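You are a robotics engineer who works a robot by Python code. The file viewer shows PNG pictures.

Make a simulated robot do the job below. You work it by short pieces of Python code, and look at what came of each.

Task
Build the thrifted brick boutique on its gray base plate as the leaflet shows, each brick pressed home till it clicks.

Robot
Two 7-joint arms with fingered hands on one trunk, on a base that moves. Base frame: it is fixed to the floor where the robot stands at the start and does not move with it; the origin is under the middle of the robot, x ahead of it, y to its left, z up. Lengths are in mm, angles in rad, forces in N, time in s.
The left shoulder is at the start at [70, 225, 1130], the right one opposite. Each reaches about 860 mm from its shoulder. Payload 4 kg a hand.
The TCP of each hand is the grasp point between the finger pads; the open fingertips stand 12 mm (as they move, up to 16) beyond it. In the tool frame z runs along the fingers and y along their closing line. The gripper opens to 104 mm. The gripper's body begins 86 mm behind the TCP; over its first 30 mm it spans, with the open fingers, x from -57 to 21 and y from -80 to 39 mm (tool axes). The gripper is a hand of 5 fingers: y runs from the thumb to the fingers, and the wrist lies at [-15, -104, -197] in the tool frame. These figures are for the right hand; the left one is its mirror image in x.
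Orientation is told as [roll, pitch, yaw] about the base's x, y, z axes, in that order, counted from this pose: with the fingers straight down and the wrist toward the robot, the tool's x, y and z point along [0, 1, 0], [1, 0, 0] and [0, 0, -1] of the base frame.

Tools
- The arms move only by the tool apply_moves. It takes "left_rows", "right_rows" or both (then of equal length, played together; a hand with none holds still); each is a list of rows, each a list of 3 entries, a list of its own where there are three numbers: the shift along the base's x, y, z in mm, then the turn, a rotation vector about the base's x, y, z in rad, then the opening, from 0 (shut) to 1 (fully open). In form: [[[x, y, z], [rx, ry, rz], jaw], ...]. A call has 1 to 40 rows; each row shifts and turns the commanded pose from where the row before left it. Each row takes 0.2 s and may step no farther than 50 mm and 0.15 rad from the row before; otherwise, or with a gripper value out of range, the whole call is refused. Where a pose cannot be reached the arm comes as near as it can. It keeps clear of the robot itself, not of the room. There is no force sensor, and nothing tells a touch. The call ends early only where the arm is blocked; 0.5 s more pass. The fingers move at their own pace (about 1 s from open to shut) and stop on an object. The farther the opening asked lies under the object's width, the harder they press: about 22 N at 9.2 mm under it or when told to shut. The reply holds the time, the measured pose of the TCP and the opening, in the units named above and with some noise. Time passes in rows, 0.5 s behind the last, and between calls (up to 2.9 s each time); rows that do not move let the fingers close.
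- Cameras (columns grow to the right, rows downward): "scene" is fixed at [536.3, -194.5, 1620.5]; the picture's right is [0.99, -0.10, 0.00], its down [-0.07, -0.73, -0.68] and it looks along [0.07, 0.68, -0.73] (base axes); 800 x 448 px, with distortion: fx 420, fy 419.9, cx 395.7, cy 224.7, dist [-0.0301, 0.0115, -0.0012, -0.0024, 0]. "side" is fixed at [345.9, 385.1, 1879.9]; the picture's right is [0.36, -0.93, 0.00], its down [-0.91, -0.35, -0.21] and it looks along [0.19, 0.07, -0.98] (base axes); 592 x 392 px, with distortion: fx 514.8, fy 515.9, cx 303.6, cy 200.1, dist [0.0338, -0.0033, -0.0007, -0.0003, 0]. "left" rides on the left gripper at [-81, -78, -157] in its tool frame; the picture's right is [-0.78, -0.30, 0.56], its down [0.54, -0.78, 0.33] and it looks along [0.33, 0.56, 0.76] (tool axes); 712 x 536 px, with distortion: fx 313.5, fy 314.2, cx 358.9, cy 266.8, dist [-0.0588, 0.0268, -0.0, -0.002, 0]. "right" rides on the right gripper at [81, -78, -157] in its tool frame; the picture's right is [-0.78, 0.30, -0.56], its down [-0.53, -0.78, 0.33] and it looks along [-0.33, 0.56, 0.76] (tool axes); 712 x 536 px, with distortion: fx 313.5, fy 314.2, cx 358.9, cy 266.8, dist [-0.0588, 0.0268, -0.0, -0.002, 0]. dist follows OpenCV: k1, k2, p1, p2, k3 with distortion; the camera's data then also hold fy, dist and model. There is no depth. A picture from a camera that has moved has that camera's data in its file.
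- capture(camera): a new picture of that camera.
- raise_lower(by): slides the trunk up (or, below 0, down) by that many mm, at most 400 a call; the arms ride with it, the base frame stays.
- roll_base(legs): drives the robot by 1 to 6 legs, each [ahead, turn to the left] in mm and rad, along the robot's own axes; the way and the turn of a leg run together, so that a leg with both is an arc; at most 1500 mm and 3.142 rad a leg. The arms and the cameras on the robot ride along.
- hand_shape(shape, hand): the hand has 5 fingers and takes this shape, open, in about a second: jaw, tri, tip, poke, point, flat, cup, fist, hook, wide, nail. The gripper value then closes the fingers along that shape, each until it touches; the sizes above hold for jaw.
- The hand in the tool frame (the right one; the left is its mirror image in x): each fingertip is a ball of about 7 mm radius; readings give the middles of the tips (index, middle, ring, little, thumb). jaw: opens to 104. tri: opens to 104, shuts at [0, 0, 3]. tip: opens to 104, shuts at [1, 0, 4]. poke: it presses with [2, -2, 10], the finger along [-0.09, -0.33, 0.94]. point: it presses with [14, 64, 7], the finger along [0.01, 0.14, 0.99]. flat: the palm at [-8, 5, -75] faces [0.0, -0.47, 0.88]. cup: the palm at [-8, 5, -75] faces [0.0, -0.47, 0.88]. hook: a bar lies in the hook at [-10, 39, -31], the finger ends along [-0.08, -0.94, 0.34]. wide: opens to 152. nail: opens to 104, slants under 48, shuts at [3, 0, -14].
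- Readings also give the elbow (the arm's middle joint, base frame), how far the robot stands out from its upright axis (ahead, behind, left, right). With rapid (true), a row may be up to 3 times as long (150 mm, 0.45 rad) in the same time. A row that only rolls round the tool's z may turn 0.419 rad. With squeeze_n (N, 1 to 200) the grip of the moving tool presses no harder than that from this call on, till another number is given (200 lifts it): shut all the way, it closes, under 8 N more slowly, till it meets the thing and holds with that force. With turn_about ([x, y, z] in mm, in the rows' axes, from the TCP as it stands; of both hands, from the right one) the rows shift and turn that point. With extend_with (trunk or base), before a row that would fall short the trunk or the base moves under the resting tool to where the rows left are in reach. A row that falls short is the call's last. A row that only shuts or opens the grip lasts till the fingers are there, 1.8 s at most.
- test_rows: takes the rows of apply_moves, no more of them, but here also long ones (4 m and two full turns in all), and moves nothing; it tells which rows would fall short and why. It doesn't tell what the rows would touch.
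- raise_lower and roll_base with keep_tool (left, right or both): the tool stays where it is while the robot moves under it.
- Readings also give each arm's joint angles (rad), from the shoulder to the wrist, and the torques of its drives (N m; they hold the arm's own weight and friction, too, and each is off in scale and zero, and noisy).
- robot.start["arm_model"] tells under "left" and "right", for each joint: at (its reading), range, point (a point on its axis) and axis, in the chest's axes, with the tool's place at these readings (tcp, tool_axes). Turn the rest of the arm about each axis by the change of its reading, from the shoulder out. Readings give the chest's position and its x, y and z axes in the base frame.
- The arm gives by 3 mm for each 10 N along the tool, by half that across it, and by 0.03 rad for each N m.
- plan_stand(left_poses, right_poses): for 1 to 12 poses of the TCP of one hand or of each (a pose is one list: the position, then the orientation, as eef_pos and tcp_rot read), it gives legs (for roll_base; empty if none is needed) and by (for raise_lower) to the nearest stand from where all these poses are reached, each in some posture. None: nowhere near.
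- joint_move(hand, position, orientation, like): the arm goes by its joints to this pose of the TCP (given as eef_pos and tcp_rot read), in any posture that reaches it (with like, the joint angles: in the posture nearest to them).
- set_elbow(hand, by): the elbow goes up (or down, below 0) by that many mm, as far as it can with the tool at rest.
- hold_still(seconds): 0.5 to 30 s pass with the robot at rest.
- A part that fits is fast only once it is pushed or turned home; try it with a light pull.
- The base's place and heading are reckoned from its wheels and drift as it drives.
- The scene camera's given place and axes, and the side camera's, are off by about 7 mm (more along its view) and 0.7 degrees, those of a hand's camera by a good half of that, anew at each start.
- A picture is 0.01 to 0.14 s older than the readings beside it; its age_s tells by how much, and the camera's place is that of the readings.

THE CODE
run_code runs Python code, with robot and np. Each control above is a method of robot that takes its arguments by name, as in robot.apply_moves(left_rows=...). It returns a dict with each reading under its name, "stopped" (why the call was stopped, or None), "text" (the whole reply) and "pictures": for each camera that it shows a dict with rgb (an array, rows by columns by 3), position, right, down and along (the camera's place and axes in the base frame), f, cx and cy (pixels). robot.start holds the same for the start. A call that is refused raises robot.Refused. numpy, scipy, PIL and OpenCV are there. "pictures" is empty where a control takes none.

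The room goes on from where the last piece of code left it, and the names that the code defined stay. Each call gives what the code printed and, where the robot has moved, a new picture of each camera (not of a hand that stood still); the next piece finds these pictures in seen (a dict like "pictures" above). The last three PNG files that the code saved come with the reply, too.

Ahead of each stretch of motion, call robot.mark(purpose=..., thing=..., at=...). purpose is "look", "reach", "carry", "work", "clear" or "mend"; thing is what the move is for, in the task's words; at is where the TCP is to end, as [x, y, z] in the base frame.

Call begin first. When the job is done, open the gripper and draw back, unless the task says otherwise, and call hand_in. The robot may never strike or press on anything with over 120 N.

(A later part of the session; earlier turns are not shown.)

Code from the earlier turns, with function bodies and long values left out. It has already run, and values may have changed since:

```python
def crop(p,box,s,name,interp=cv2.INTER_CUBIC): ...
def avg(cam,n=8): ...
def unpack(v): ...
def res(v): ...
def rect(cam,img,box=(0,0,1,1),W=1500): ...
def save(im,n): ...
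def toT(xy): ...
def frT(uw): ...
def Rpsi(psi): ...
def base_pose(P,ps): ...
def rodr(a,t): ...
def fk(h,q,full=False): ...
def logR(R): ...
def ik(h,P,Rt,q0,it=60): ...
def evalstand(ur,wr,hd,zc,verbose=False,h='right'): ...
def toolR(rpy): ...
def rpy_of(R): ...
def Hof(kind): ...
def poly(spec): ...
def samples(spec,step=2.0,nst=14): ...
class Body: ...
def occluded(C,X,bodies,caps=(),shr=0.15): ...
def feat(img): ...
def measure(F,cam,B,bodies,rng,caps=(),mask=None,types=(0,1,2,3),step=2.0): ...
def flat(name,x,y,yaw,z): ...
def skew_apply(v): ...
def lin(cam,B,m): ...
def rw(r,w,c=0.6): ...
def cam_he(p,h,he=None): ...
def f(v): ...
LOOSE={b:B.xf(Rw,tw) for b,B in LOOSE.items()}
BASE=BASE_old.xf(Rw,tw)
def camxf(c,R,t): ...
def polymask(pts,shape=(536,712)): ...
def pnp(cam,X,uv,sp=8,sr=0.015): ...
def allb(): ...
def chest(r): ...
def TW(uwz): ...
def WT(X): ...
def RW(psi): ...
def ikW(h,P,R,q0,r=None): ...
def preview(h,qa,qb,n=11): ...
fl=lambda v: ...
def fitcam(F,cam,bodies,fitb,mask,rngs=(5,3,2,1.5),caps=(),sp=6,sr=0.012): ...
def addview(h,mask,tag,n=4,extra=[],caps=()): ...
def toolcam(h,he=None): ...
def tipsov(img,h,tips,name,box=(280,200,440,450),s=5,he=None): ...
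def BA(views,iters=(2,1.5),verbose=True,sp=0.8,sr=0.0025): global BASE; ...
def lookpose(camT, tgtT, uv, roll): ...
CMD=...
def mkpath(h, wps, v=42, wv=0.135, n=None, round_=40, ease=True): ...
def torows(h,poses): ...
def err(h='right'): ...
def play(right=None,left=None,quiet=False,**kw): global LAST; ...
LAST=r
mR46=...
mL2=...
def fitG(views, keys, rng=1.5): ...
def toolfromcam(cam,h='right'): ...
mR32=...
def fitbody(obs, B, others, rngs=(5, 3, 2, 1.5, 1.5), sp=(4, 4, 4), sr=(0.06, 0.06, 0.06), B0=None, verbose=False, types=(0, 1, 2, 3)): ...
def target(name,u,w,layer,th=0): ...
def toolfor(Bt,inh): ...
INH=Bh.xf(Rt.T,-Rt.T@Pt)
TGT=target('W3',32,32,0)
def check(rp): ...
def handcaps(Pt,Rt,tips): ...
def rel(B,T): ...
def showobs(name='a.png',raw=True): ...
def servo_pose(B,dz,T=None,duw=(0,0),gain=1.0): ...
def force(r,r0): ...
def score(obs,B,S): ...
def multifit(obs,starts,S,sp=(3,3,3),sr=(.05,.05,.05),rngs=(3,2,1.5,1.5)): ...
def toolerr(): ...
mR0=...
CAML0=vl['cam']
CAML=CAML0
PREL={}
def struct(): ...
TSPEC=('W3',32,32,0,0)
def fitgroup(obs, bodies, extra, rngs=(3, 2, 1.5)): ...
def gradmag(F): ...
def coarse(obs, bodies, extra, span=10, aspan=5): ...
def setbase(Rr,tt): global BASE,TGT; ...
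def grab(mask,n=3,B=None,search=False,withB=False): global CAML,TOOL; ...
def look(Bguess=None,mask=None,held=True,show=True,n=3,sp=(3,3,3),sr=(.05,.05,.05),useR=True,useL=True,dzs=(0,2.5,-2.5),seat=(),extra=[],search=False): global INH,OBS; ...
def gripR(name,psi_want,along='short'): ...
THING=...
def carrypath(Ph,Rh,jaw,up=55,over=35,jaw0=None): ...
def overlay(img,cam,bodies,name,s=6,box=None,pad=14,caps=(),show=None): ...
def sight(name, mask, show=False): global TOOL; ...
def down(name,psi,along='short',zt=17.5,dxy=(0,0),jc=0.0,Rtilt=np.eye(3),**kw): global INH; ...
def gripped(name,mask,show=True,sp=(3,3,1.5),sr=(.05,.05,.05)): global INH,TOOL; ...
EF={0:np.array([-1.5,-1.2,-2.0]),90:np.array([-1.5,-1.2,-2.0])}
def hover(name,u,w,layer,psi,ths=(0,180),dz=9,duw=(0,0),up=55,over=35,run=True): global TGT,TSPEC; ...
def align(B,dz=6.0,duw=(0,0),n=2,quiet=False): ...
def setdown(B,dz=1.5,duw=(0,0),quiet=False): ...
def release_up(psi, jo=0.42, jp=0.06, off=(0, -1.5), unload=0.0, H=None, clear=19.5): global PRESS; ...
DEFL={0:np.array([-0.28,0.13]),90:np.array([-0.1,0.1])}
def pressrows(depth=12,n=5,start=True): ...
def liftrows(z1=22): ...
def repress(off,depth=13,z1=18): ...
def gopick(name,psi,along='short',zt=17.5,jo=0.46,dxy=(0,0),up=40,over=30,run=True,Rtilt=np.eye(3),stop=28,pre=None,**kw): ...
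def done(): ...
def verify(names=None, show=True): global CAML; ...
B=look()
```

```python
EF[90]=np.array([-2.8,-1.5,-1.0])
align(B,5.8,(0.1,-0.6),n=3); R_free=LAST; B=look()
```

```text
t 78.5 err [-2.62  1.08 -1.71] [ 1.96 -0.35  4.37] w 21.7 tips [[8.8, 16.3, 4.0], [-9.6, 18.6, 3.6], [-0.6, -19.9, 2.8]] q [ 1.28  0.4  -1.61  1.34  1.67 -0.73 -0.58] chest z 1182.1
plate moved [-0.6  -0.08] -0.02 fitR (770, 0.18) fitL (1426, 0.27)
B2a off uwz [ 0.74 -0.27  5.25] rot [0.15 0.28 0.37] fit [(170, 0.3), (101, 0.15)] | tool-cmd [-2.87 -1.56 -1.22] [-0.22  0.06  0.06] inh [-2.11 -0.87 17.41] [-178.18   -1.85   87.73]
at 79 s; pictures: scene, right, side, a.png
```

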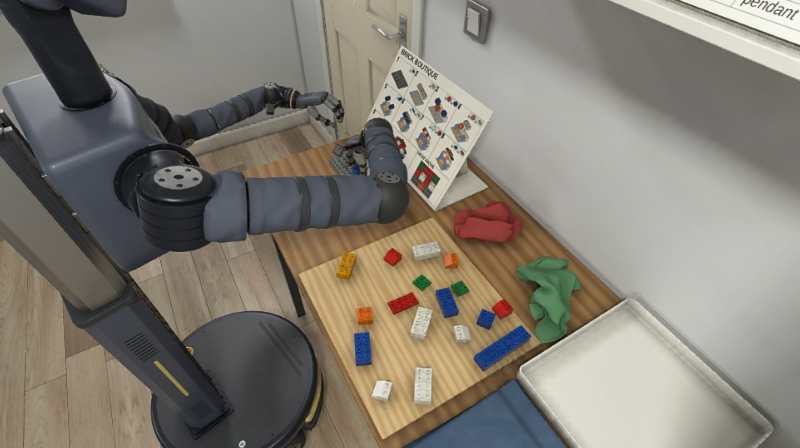

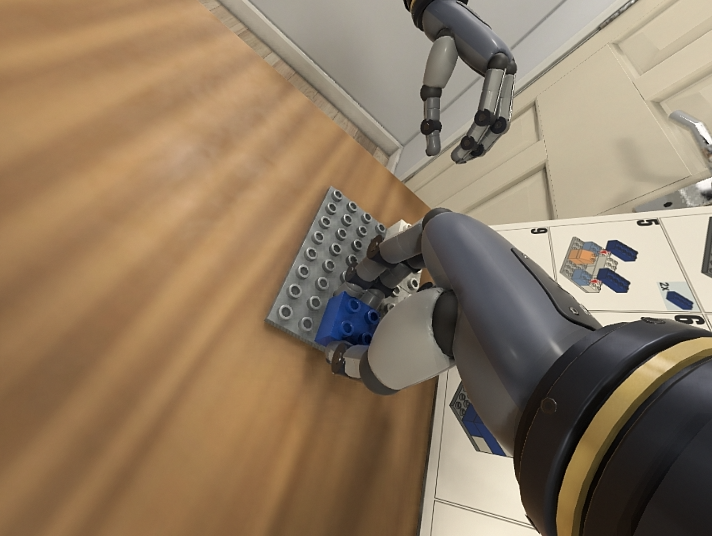

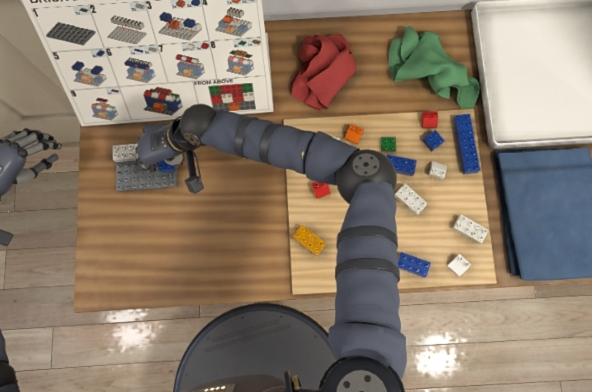

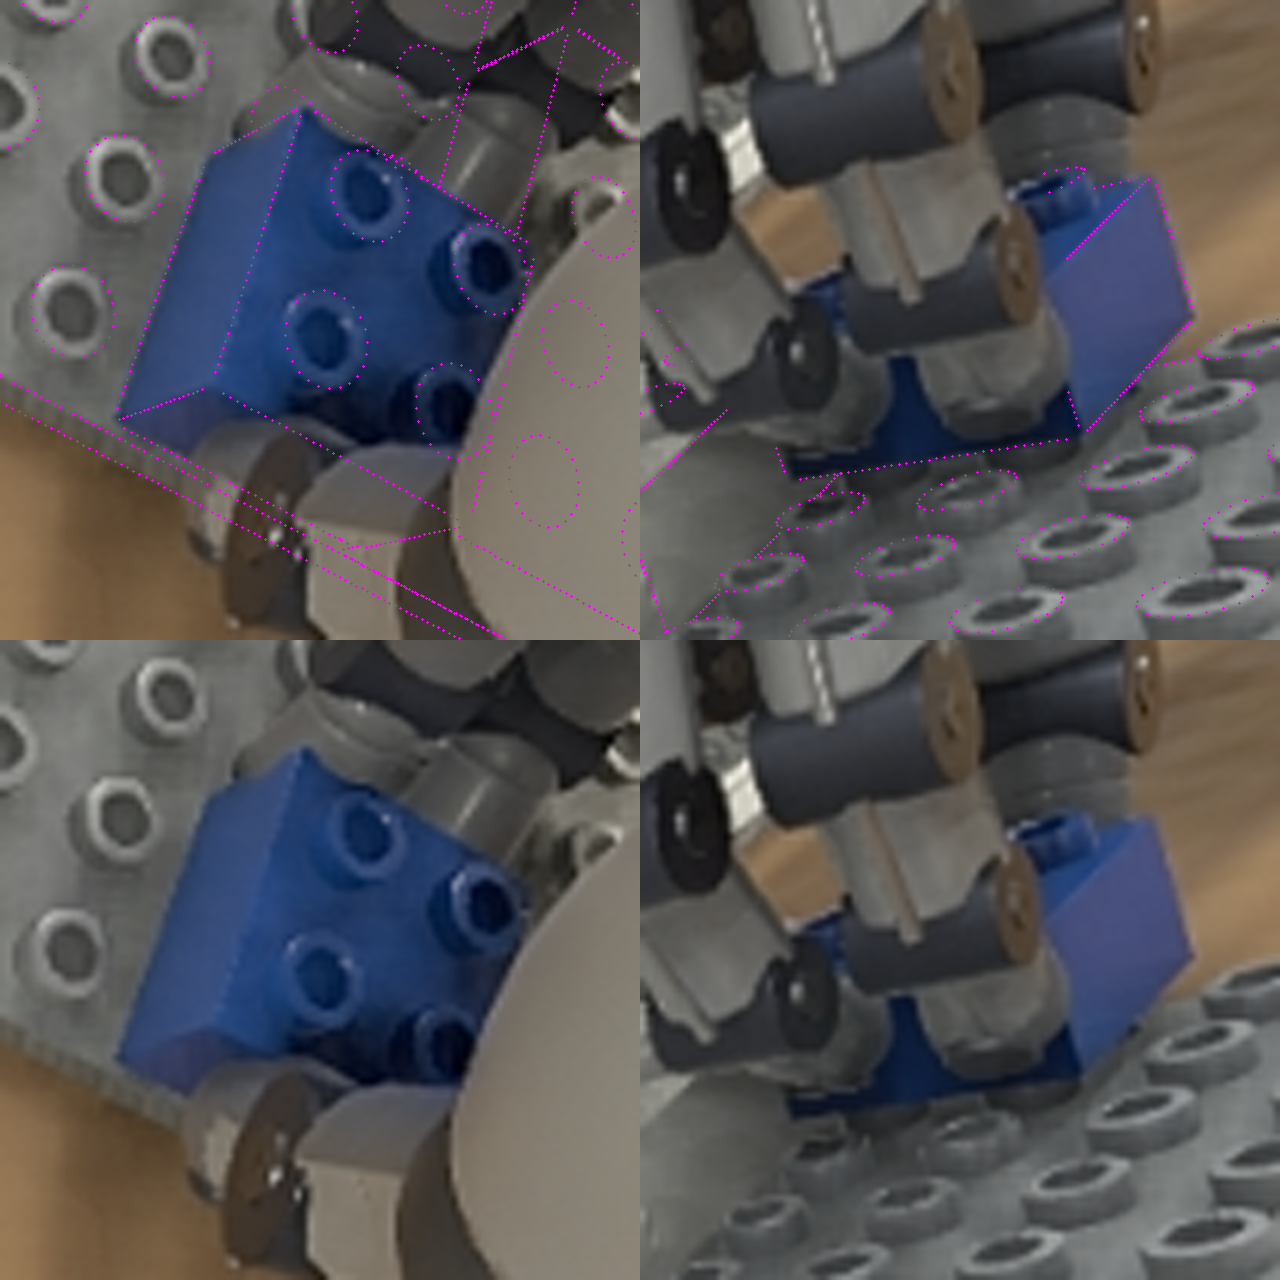

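```python
setdown(B,0.0,(0.15,0.1)); print(force(LAST,R_free)); B=look(seat=(4,2))
```

```text
t 79.5 err [-0.88  0.98  0.34] [5.69 0.87 1.82] w 22.0 tips [[8.8, 16.3, 4.0], [-9.6, 18.6, 3.6], [0.6, -20.6, 2.3]] q [ 1.27  0.4  -1.62  1.33  1.66 -0.72 -0.57] chest z 1182.1
[-1.2   0.22 -2.95]
plate moved [ 0.21 -0.02] -0.01 fitR (761, 0.17) fitL (1404, 0.27)
B2a off uwz [0.28 0.4  3.76] rot [ 0.52 -0.39 -0.26] fit [(153, 0.35), (101, 0.16)] | tool-cmd [-2.79 -1.25  0.15] [0.04 0.1  0.  ] inh [-2.08 -1.05 15.02] [-178.45   -2.28   87.93]
at 80 s; pictures: scene, right, side, a.png
```

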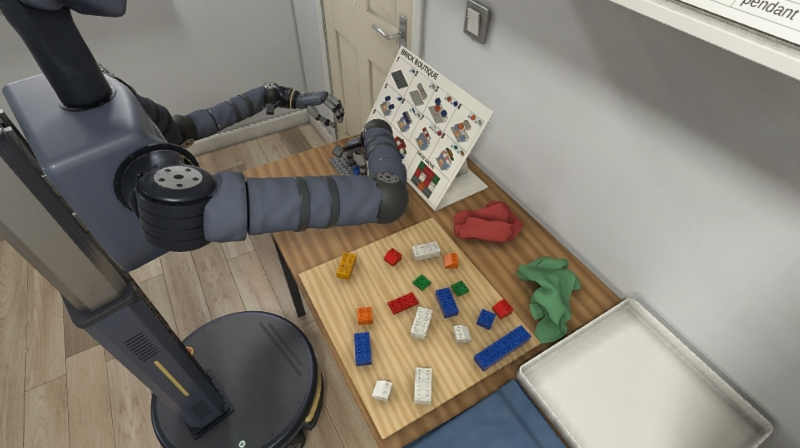

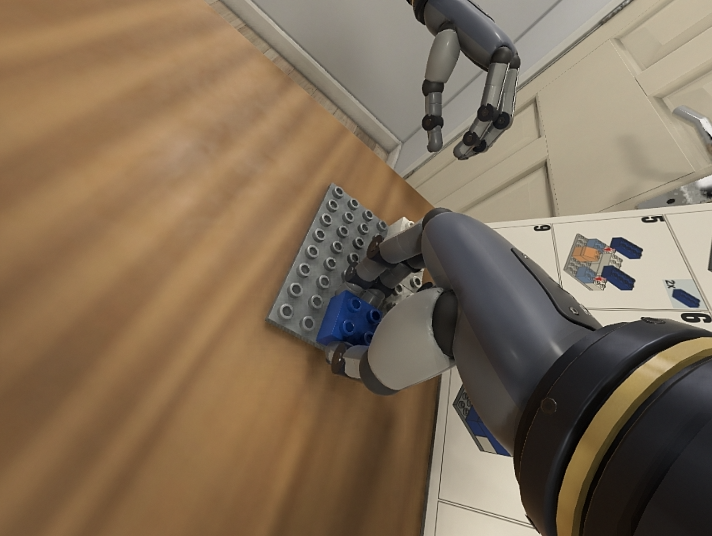

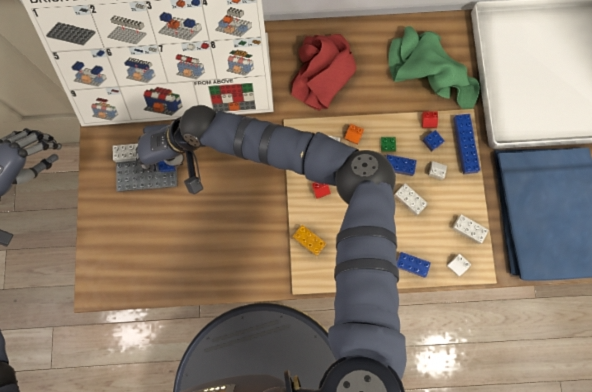

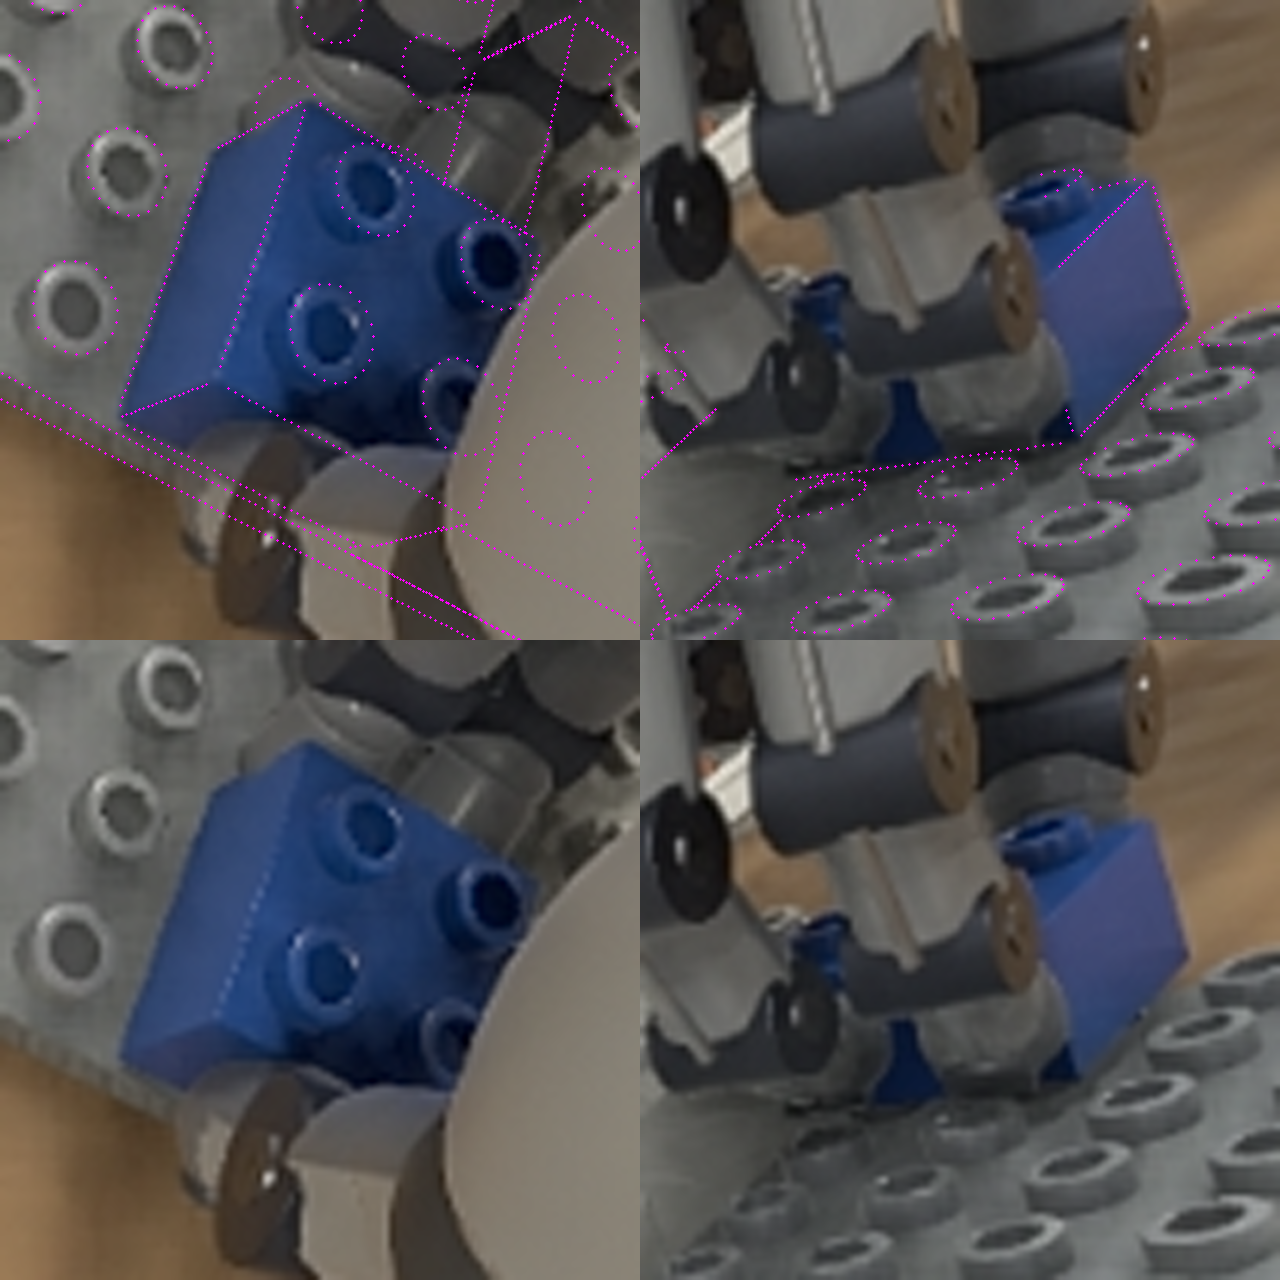

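```python
robot.mark(purpose='work',thing='blue 2x2 brick',at=fl(TGT.t+[0,0,34]))
play(right=release_up(90,off=(0,-10),unload=1.0)); R_free=LAST; B=look(Bguess=B,held=False,dzs=(0,),mask=mR0,show=False); print(BASE.R.T@(TOOL[0]-PRESS['top']))
DEFL[90]=np.array([-0.15,0.15])
play(right=pressrows(11)); print(force(LAST,R_free)); B=look(Bguess=B,held=False,dzs=(0,),seat=(0,2),mask=mR0); print(BASE.R.T@(TOOL[0]-PRESS['top']))
```

```text
t 82.4 err [ 0.35  1.53 -0.99] [ 1.76  5.38 -1.3 ] w 5.1 tips [[9.1, 10.4, 3.3], [-8.8, 10.0, 4.2], [-1.3, -10.1, 3.1]] q [ 1.32  0.41 -1.6   1.31  1.75 -0.83 -0.63] chest z 1181.6
plate moved [ 0.23 -0.04] 0.03 fitR (892, 0.18) fitL (1491, 0.26)
B2a off uwz [0.12 0.07 3.76] rot [-0.01  0.15  0.29] fit [(112, 0.28), (233, 0.3)] | tool-cmd [-2.98 -0.71 -1.35] [-0.33  0.08 -0.1 ]
[-0.18  0.79 19.15]
t 83.9 err [-1.4   3.75  9.41] [19.22  1.9  -2.38] w 5.5 tips [[7.8, 8.5, 3.3], [-9.6, 9.5, 2.8], [-0.2, -10.3, 2.3]] q [ 1.3   0.41 -1.6   1.31  1.74 -0.8  -0.65] chest z 1180.3
[  0.73  -1.88 -15.15]
plate moved [-1.38  0.4 ] -0.00 fitR (819, 0.18) fitL (1491, 0.26)
B2a off uwz [0.21 0.2  0.37] rot [-0.21  0.07  0.36] fit [(79, 0.26), (165, 0.2)] | tool-cmd [-6.31  0.48  8.11] [-0.02  0.77 -0.22]
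[-1.56  0.03  9.11]
at 84 s; pictures: scene, right, side, a.png
```

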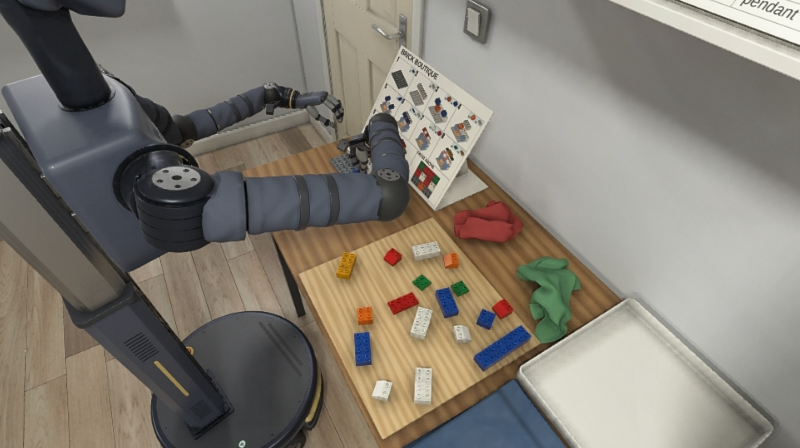

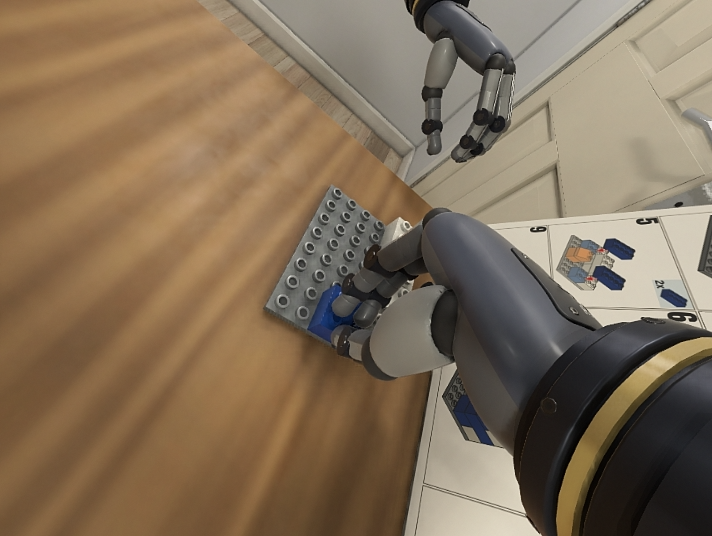

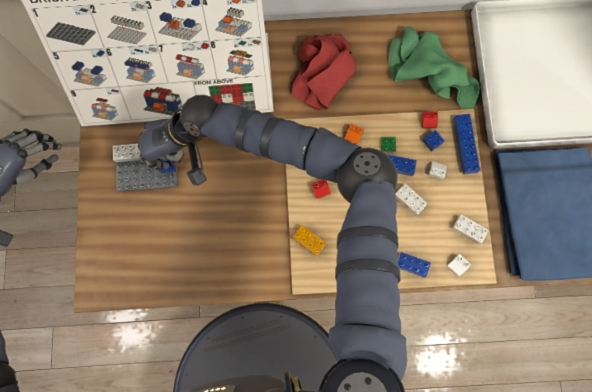

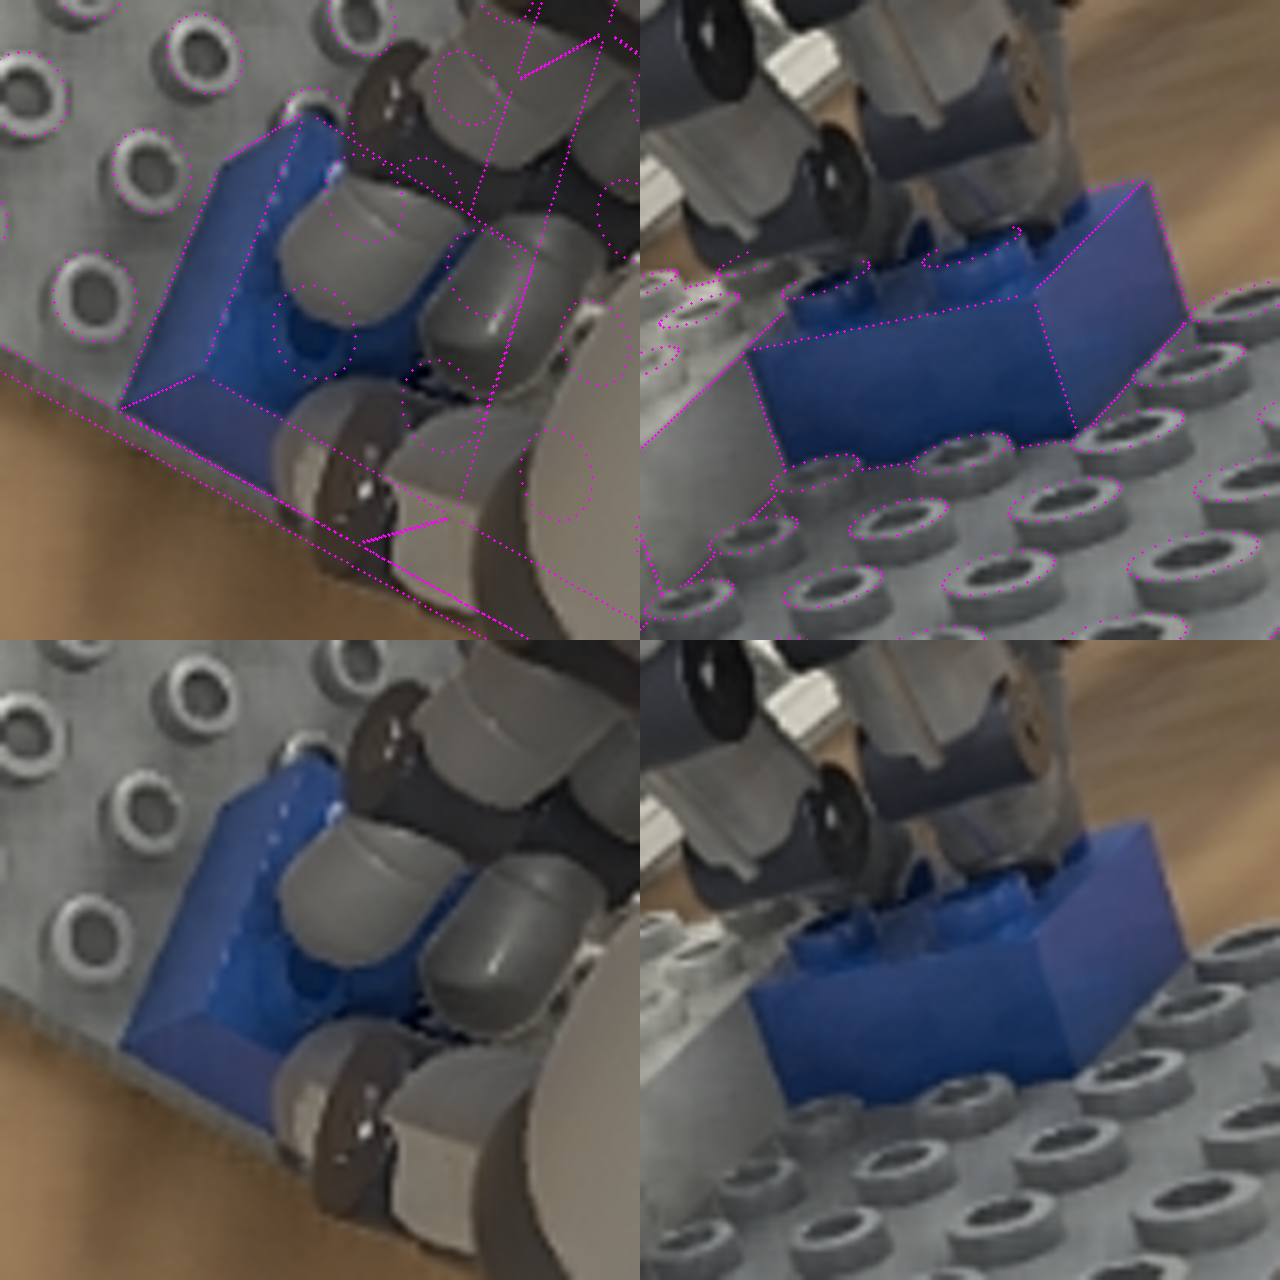

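```python
def pressmore(d,n=2):
    z0=PRESS['z']; PRESS['z']=z0-d
    return [(PRESS['at'](z),PRESS['R'],PRESS['jp']) for z in np.linspace(z0,z0-d,n+1)[1:]]
play(right=pressmore(6)); print(force(LAST,R_free)); B=look(Bguess=B,held=False,dzs=(0,),seat=(0,),mask=mR0); print(BASE.R.T@(TOOL[0]-PRESS['top']))
```

```text
t 84.8 err [-1.4   5.16 15.21] [24.6   0.14 -2.43] w 6.0 tips [[7.8, 8.5, 3.3], [-9.3, 8.1, 2.8], [-0.2, -10.3, 2.3]] q [ 1.29  0.41 -1.59  1.31  1.74 -0.8  -0.65] chest z 1181.2
[ -0.34  -1.54 -23.77]
plate moved [-1.51  0.11] 0.10 fitR (823, 0.18) fitL (1492, 0.25)
B2a off uwz [0.19 0.12 0.36] rot [-0.45 -0.03  0.3 ] fit [(78, 0.3), (163, 0.27)] | tool-cmd [-8.77  1.09 14.2 ] [ 0.46  1.15 -0.13]
[-3.12 -0.27  9.2 ]
at 85 s; pictures: scene, side, a.png
```

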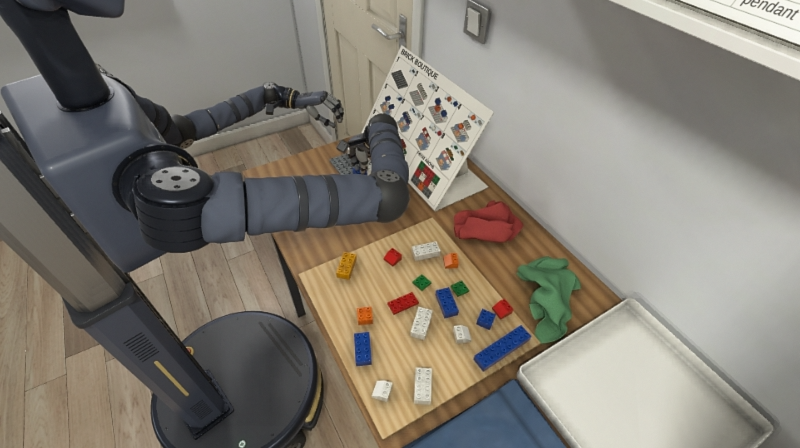

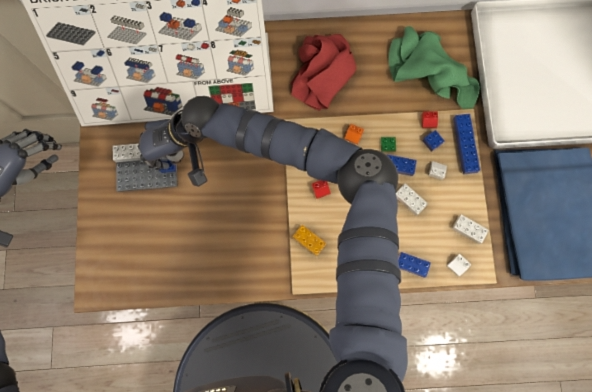

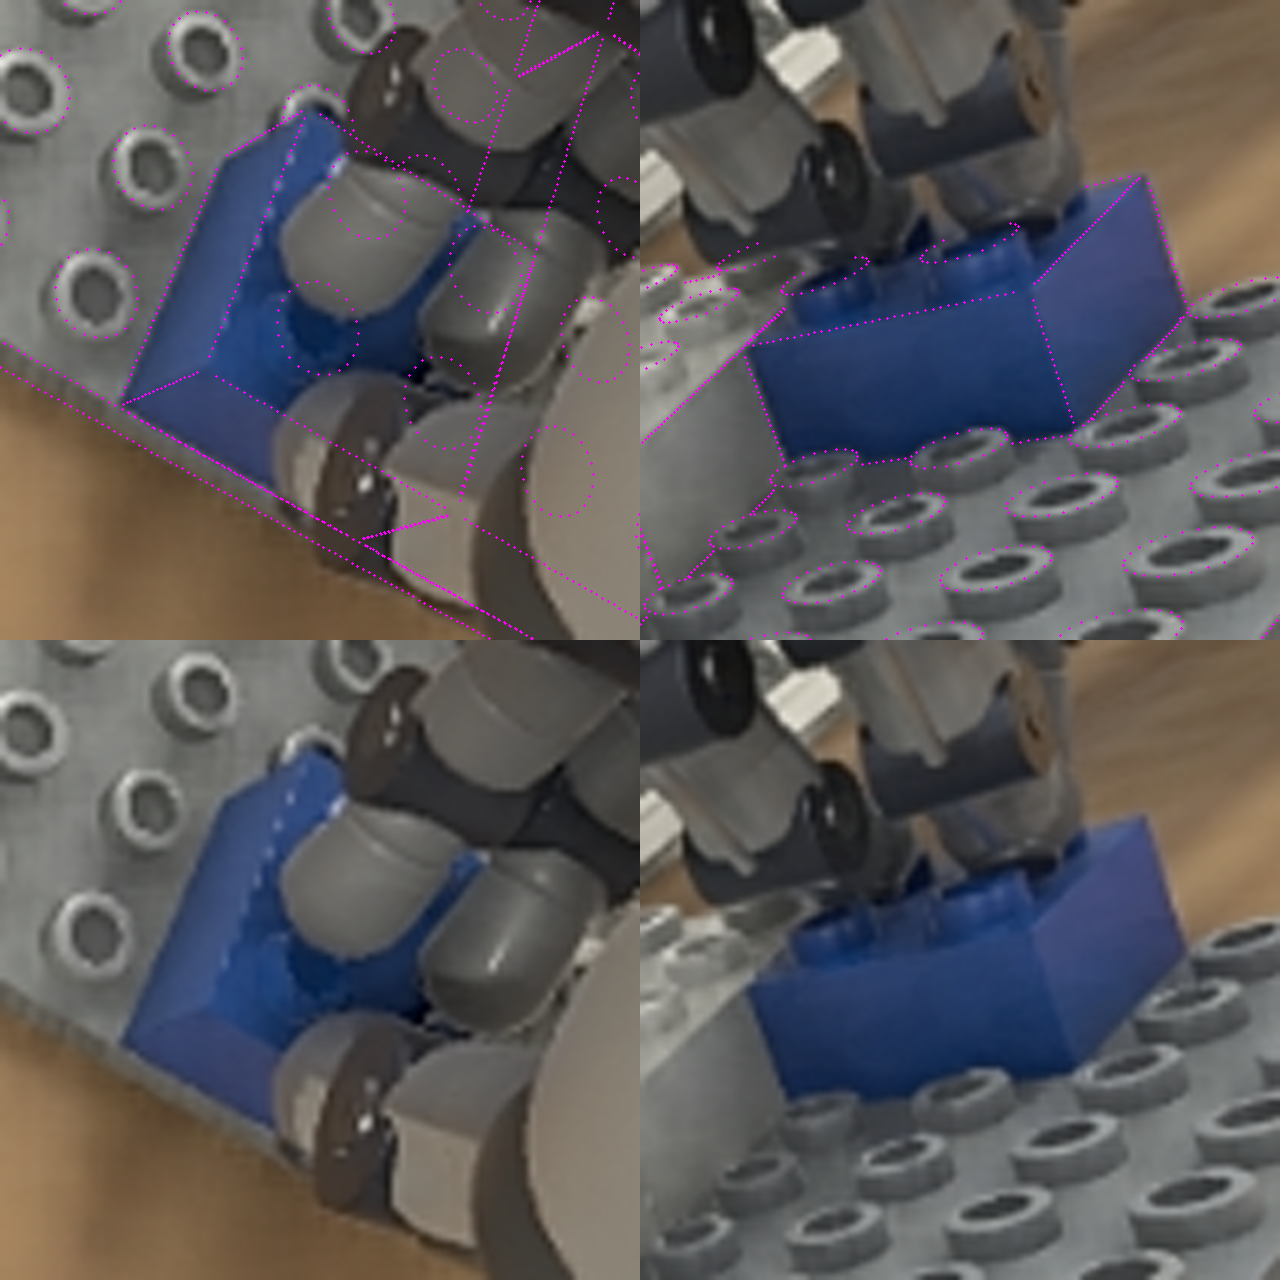

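```python
done(); DEFL[90]=np.array([-0.22,0.1])
rp=gopick('B2b',121,dxy=(2.5,0),pre=liftrows(20))
if rp: verify(); sight('B2b',mR46,True)
```

```text
B2b psi 121.3 rows 22 at [627.94  -4.55 853.19]
t 89.7 err [-1.71  2.9  -0.49] [-0.85  0.52  1.99] w 46.5 tips [[9.4, 30.4, 3.7], [-7.6, 30.8, 3.7], [-0.1, -32.0, 3.5]] q [ 1.26  1.   -1.48  0.55  2.06 -1.83 -2.4 ] chest z 1177.5
verify B2a dz 0.18 tilt [-0.03 -0.05] [(225, 0.23)] plate moved [-3.4  -0.13] -1.13
B2b shift [ 0.31  0.03 -0.  ] -0.48 [(267, 0.16)] tool-cmd [ 1.13  2.15 -0.67]
at 90 s; pictures: scene, right, side, v.png, a.png
```

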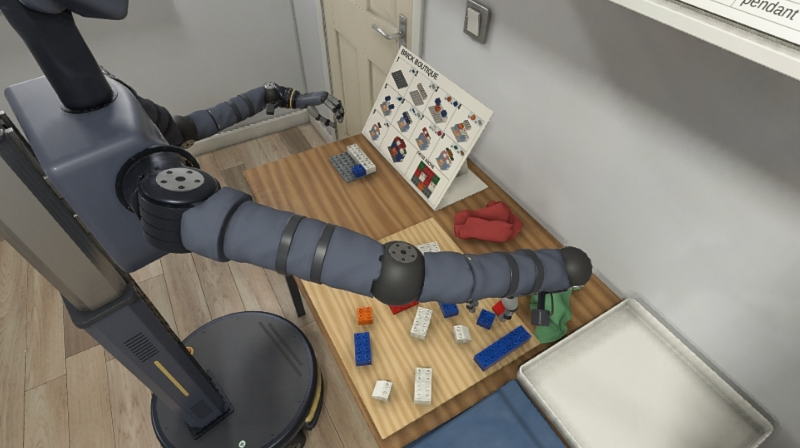

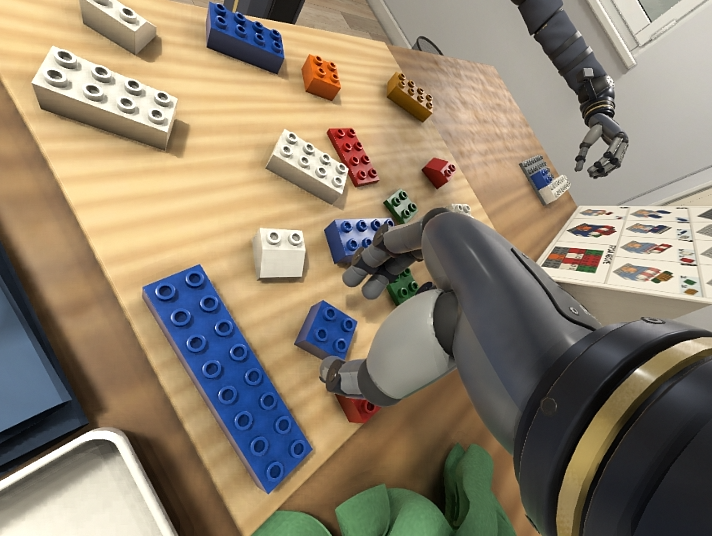

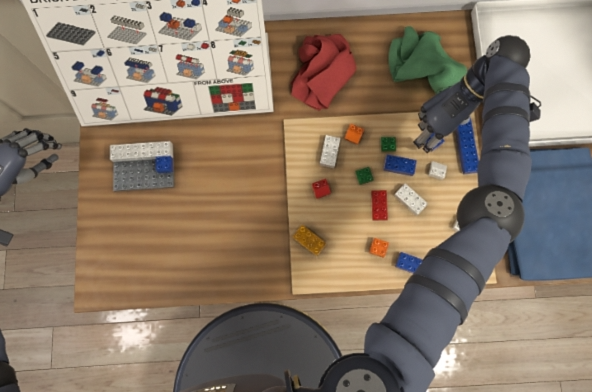

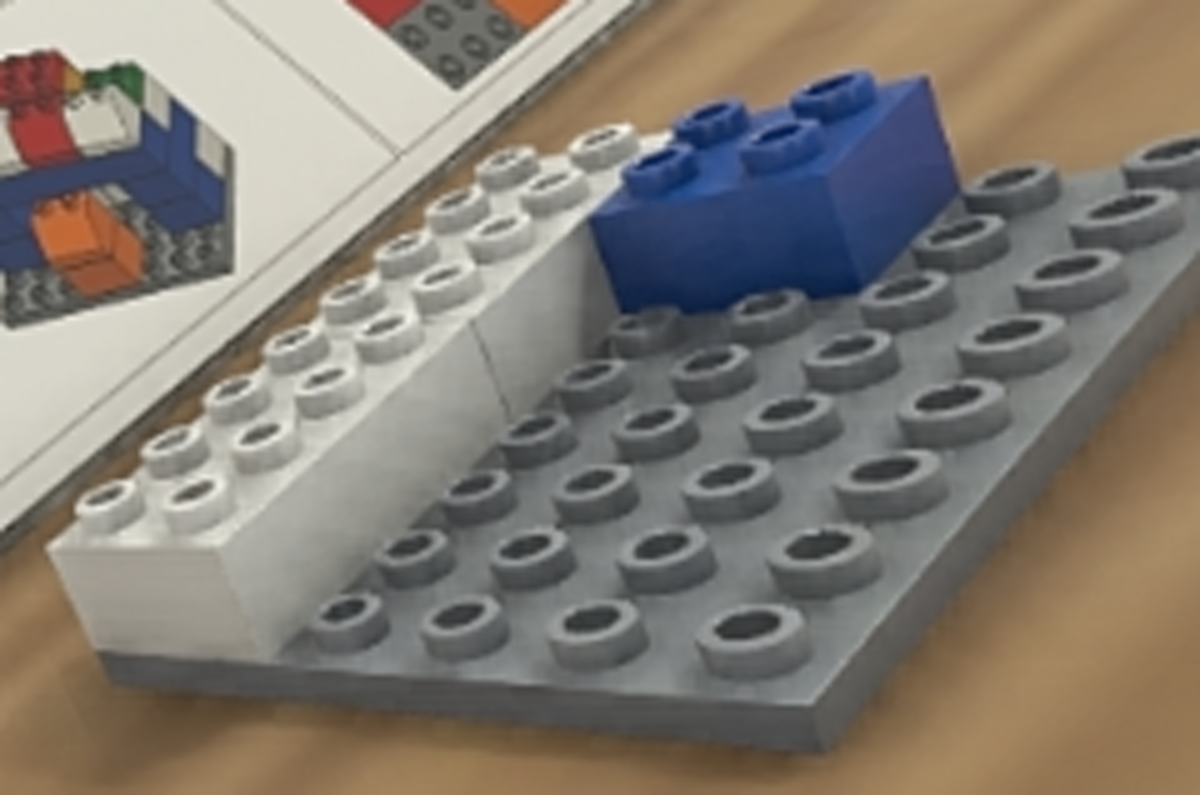

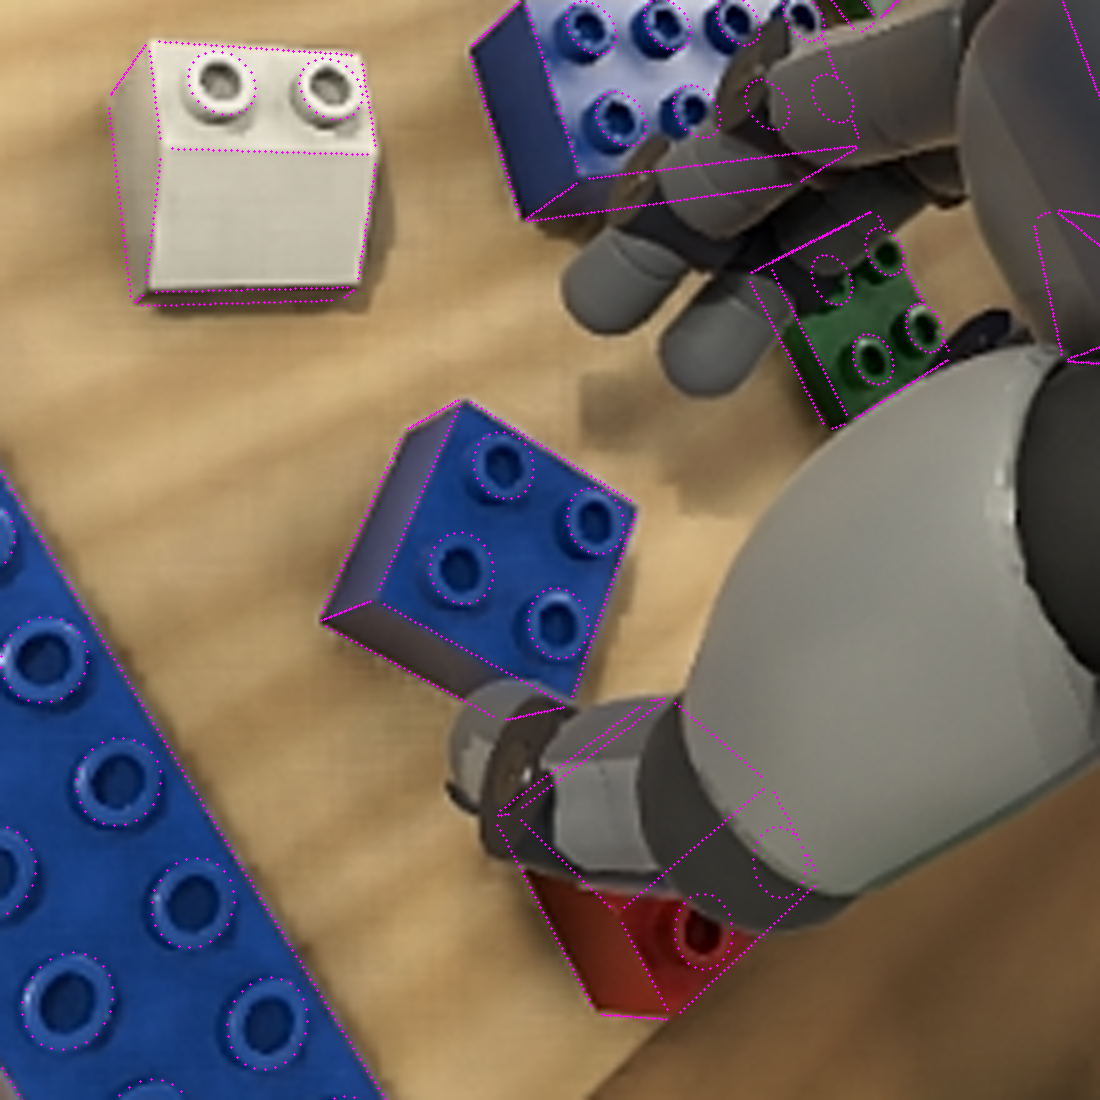

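```python
def down(name,psi,along='short',zt=17.5,dxy=(0,0),jc=0.21,Rtilt=np.eye(3),**kw):
    global INH
    B=LOOSE[name]; Rg,ps=gripR(name,psi,along); Rg=Rg@Rtilt; Pg=B.t+[0,0,zt]+Rg@[dxy[0],dxy[1],0]
    e=TOOL[0]-CMD['right'][0]; Pc=Pg-0.6*e; j=CMD['right'][2]
    rp=mkpath('right',[(Pc,Rg,j)],v=16)+[(Pc,Rg,jc)]
    if not kw.get('extend_with') and not check(rp): return False
    play(right=rp,**kw); INH=B.xf(Rg.T,-Rg.T@Pg); return True
def liftrows(z1=20):
    at=PRESS['at']; z0=PRESS['z']; return [(at(z),PRESS['R'],PRESS['jp']) for z in ((z0+8)/2,8,12,16,z1)]
if down('B2b',121,dxy=(2.5,0),jc=0.21): gripped('B2b',mR32)
```

```text
t 92.1 err [-1.82  2.34 -0.59] [-0.1   3.6  -0.58] w 22.6 tips [[8.2, 18.0, 3.0], [-8.1, 19.6, 3.6], [0.6, -16.5, 3.3]] q [ 1.2   0.94 -1.46  0.45  2.06 -1.8  -2.45] chest z 1177.5
gripped B2b t=[-1.8   1.78 18.26] rpy=[177.88   0.19 179.76] [(171, 0.13)] lift -0.59 tilt [-1.82 -0.  ]
at 92 s; pictures: scene, right, side, a.png
```

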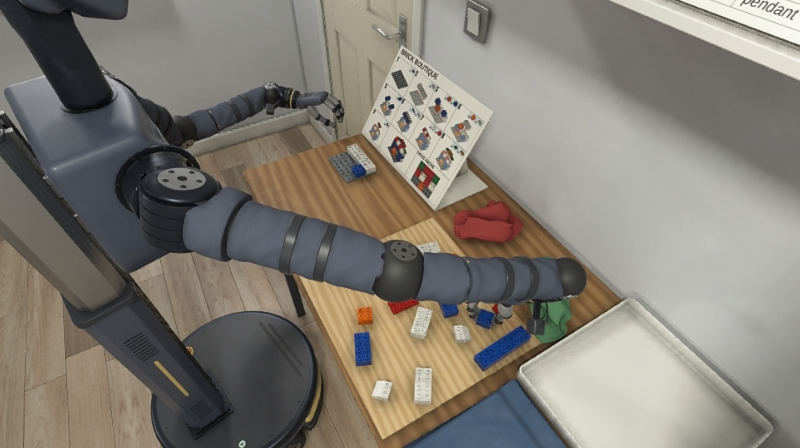

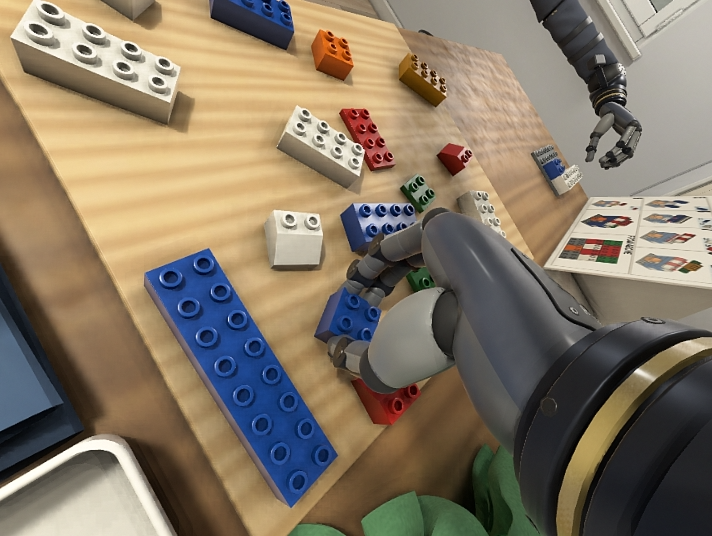

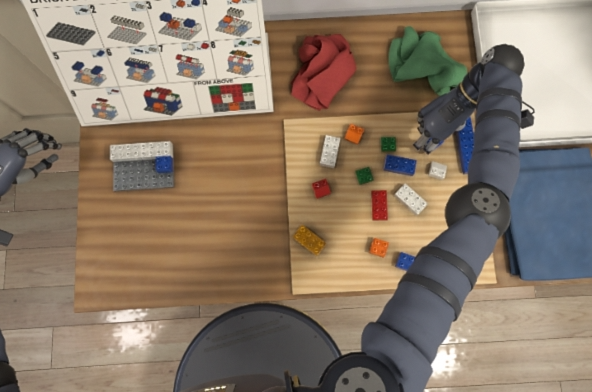

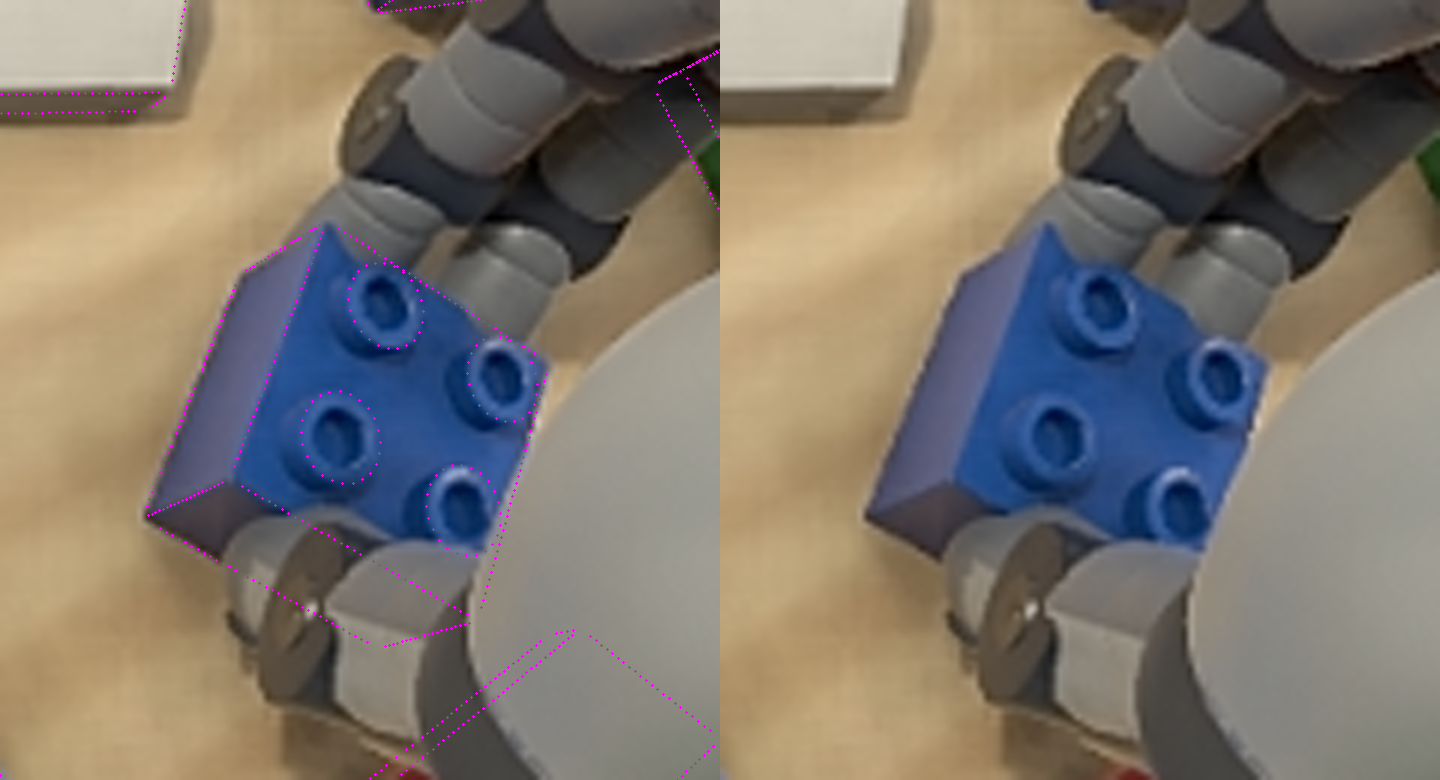

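```python
INH.t=INH.t+[0.3,-1.8,-0.5]
hover('B2b',-48,0,0,90,ths=(0,90,180,270),dz=8,duw=(0,-4),up=50,over=45); R_free=LAST; B=look()
```

```text
('B2b', -48, 0, 0, 90) rot from nominal 2.1 rows 22
t 97.5 err [-0.65  0.73 -1.44] [0.8  7.57 6.69] w 19.8 tips [[9.4, 18.1, 2.7], [-9.4, 18.4, 3.9], [-0.7, -20.0, 2.7]] q [ 1.28  0.09 -1.59  1.    1.75 -0.78 -0.63] chest z 1181.1
plate moved [ 0.17 -0.05] -0.00 fitR (967, 0.77) fitL (976, 0.28)
B2b off uwz [ 0.74 -3.76  8.12] rot [-0.26  0.79  0.62] fit [(190, 0.27), (104, 0.93)] | tool-cmd [-0.67 -2.52  2.89] [-0.29 -0.33  0.29] inh [-2.84  1.18 21.55] [178.99   0.23 179.43]
at 98 s; pictures: scene, right, side, a.png
```

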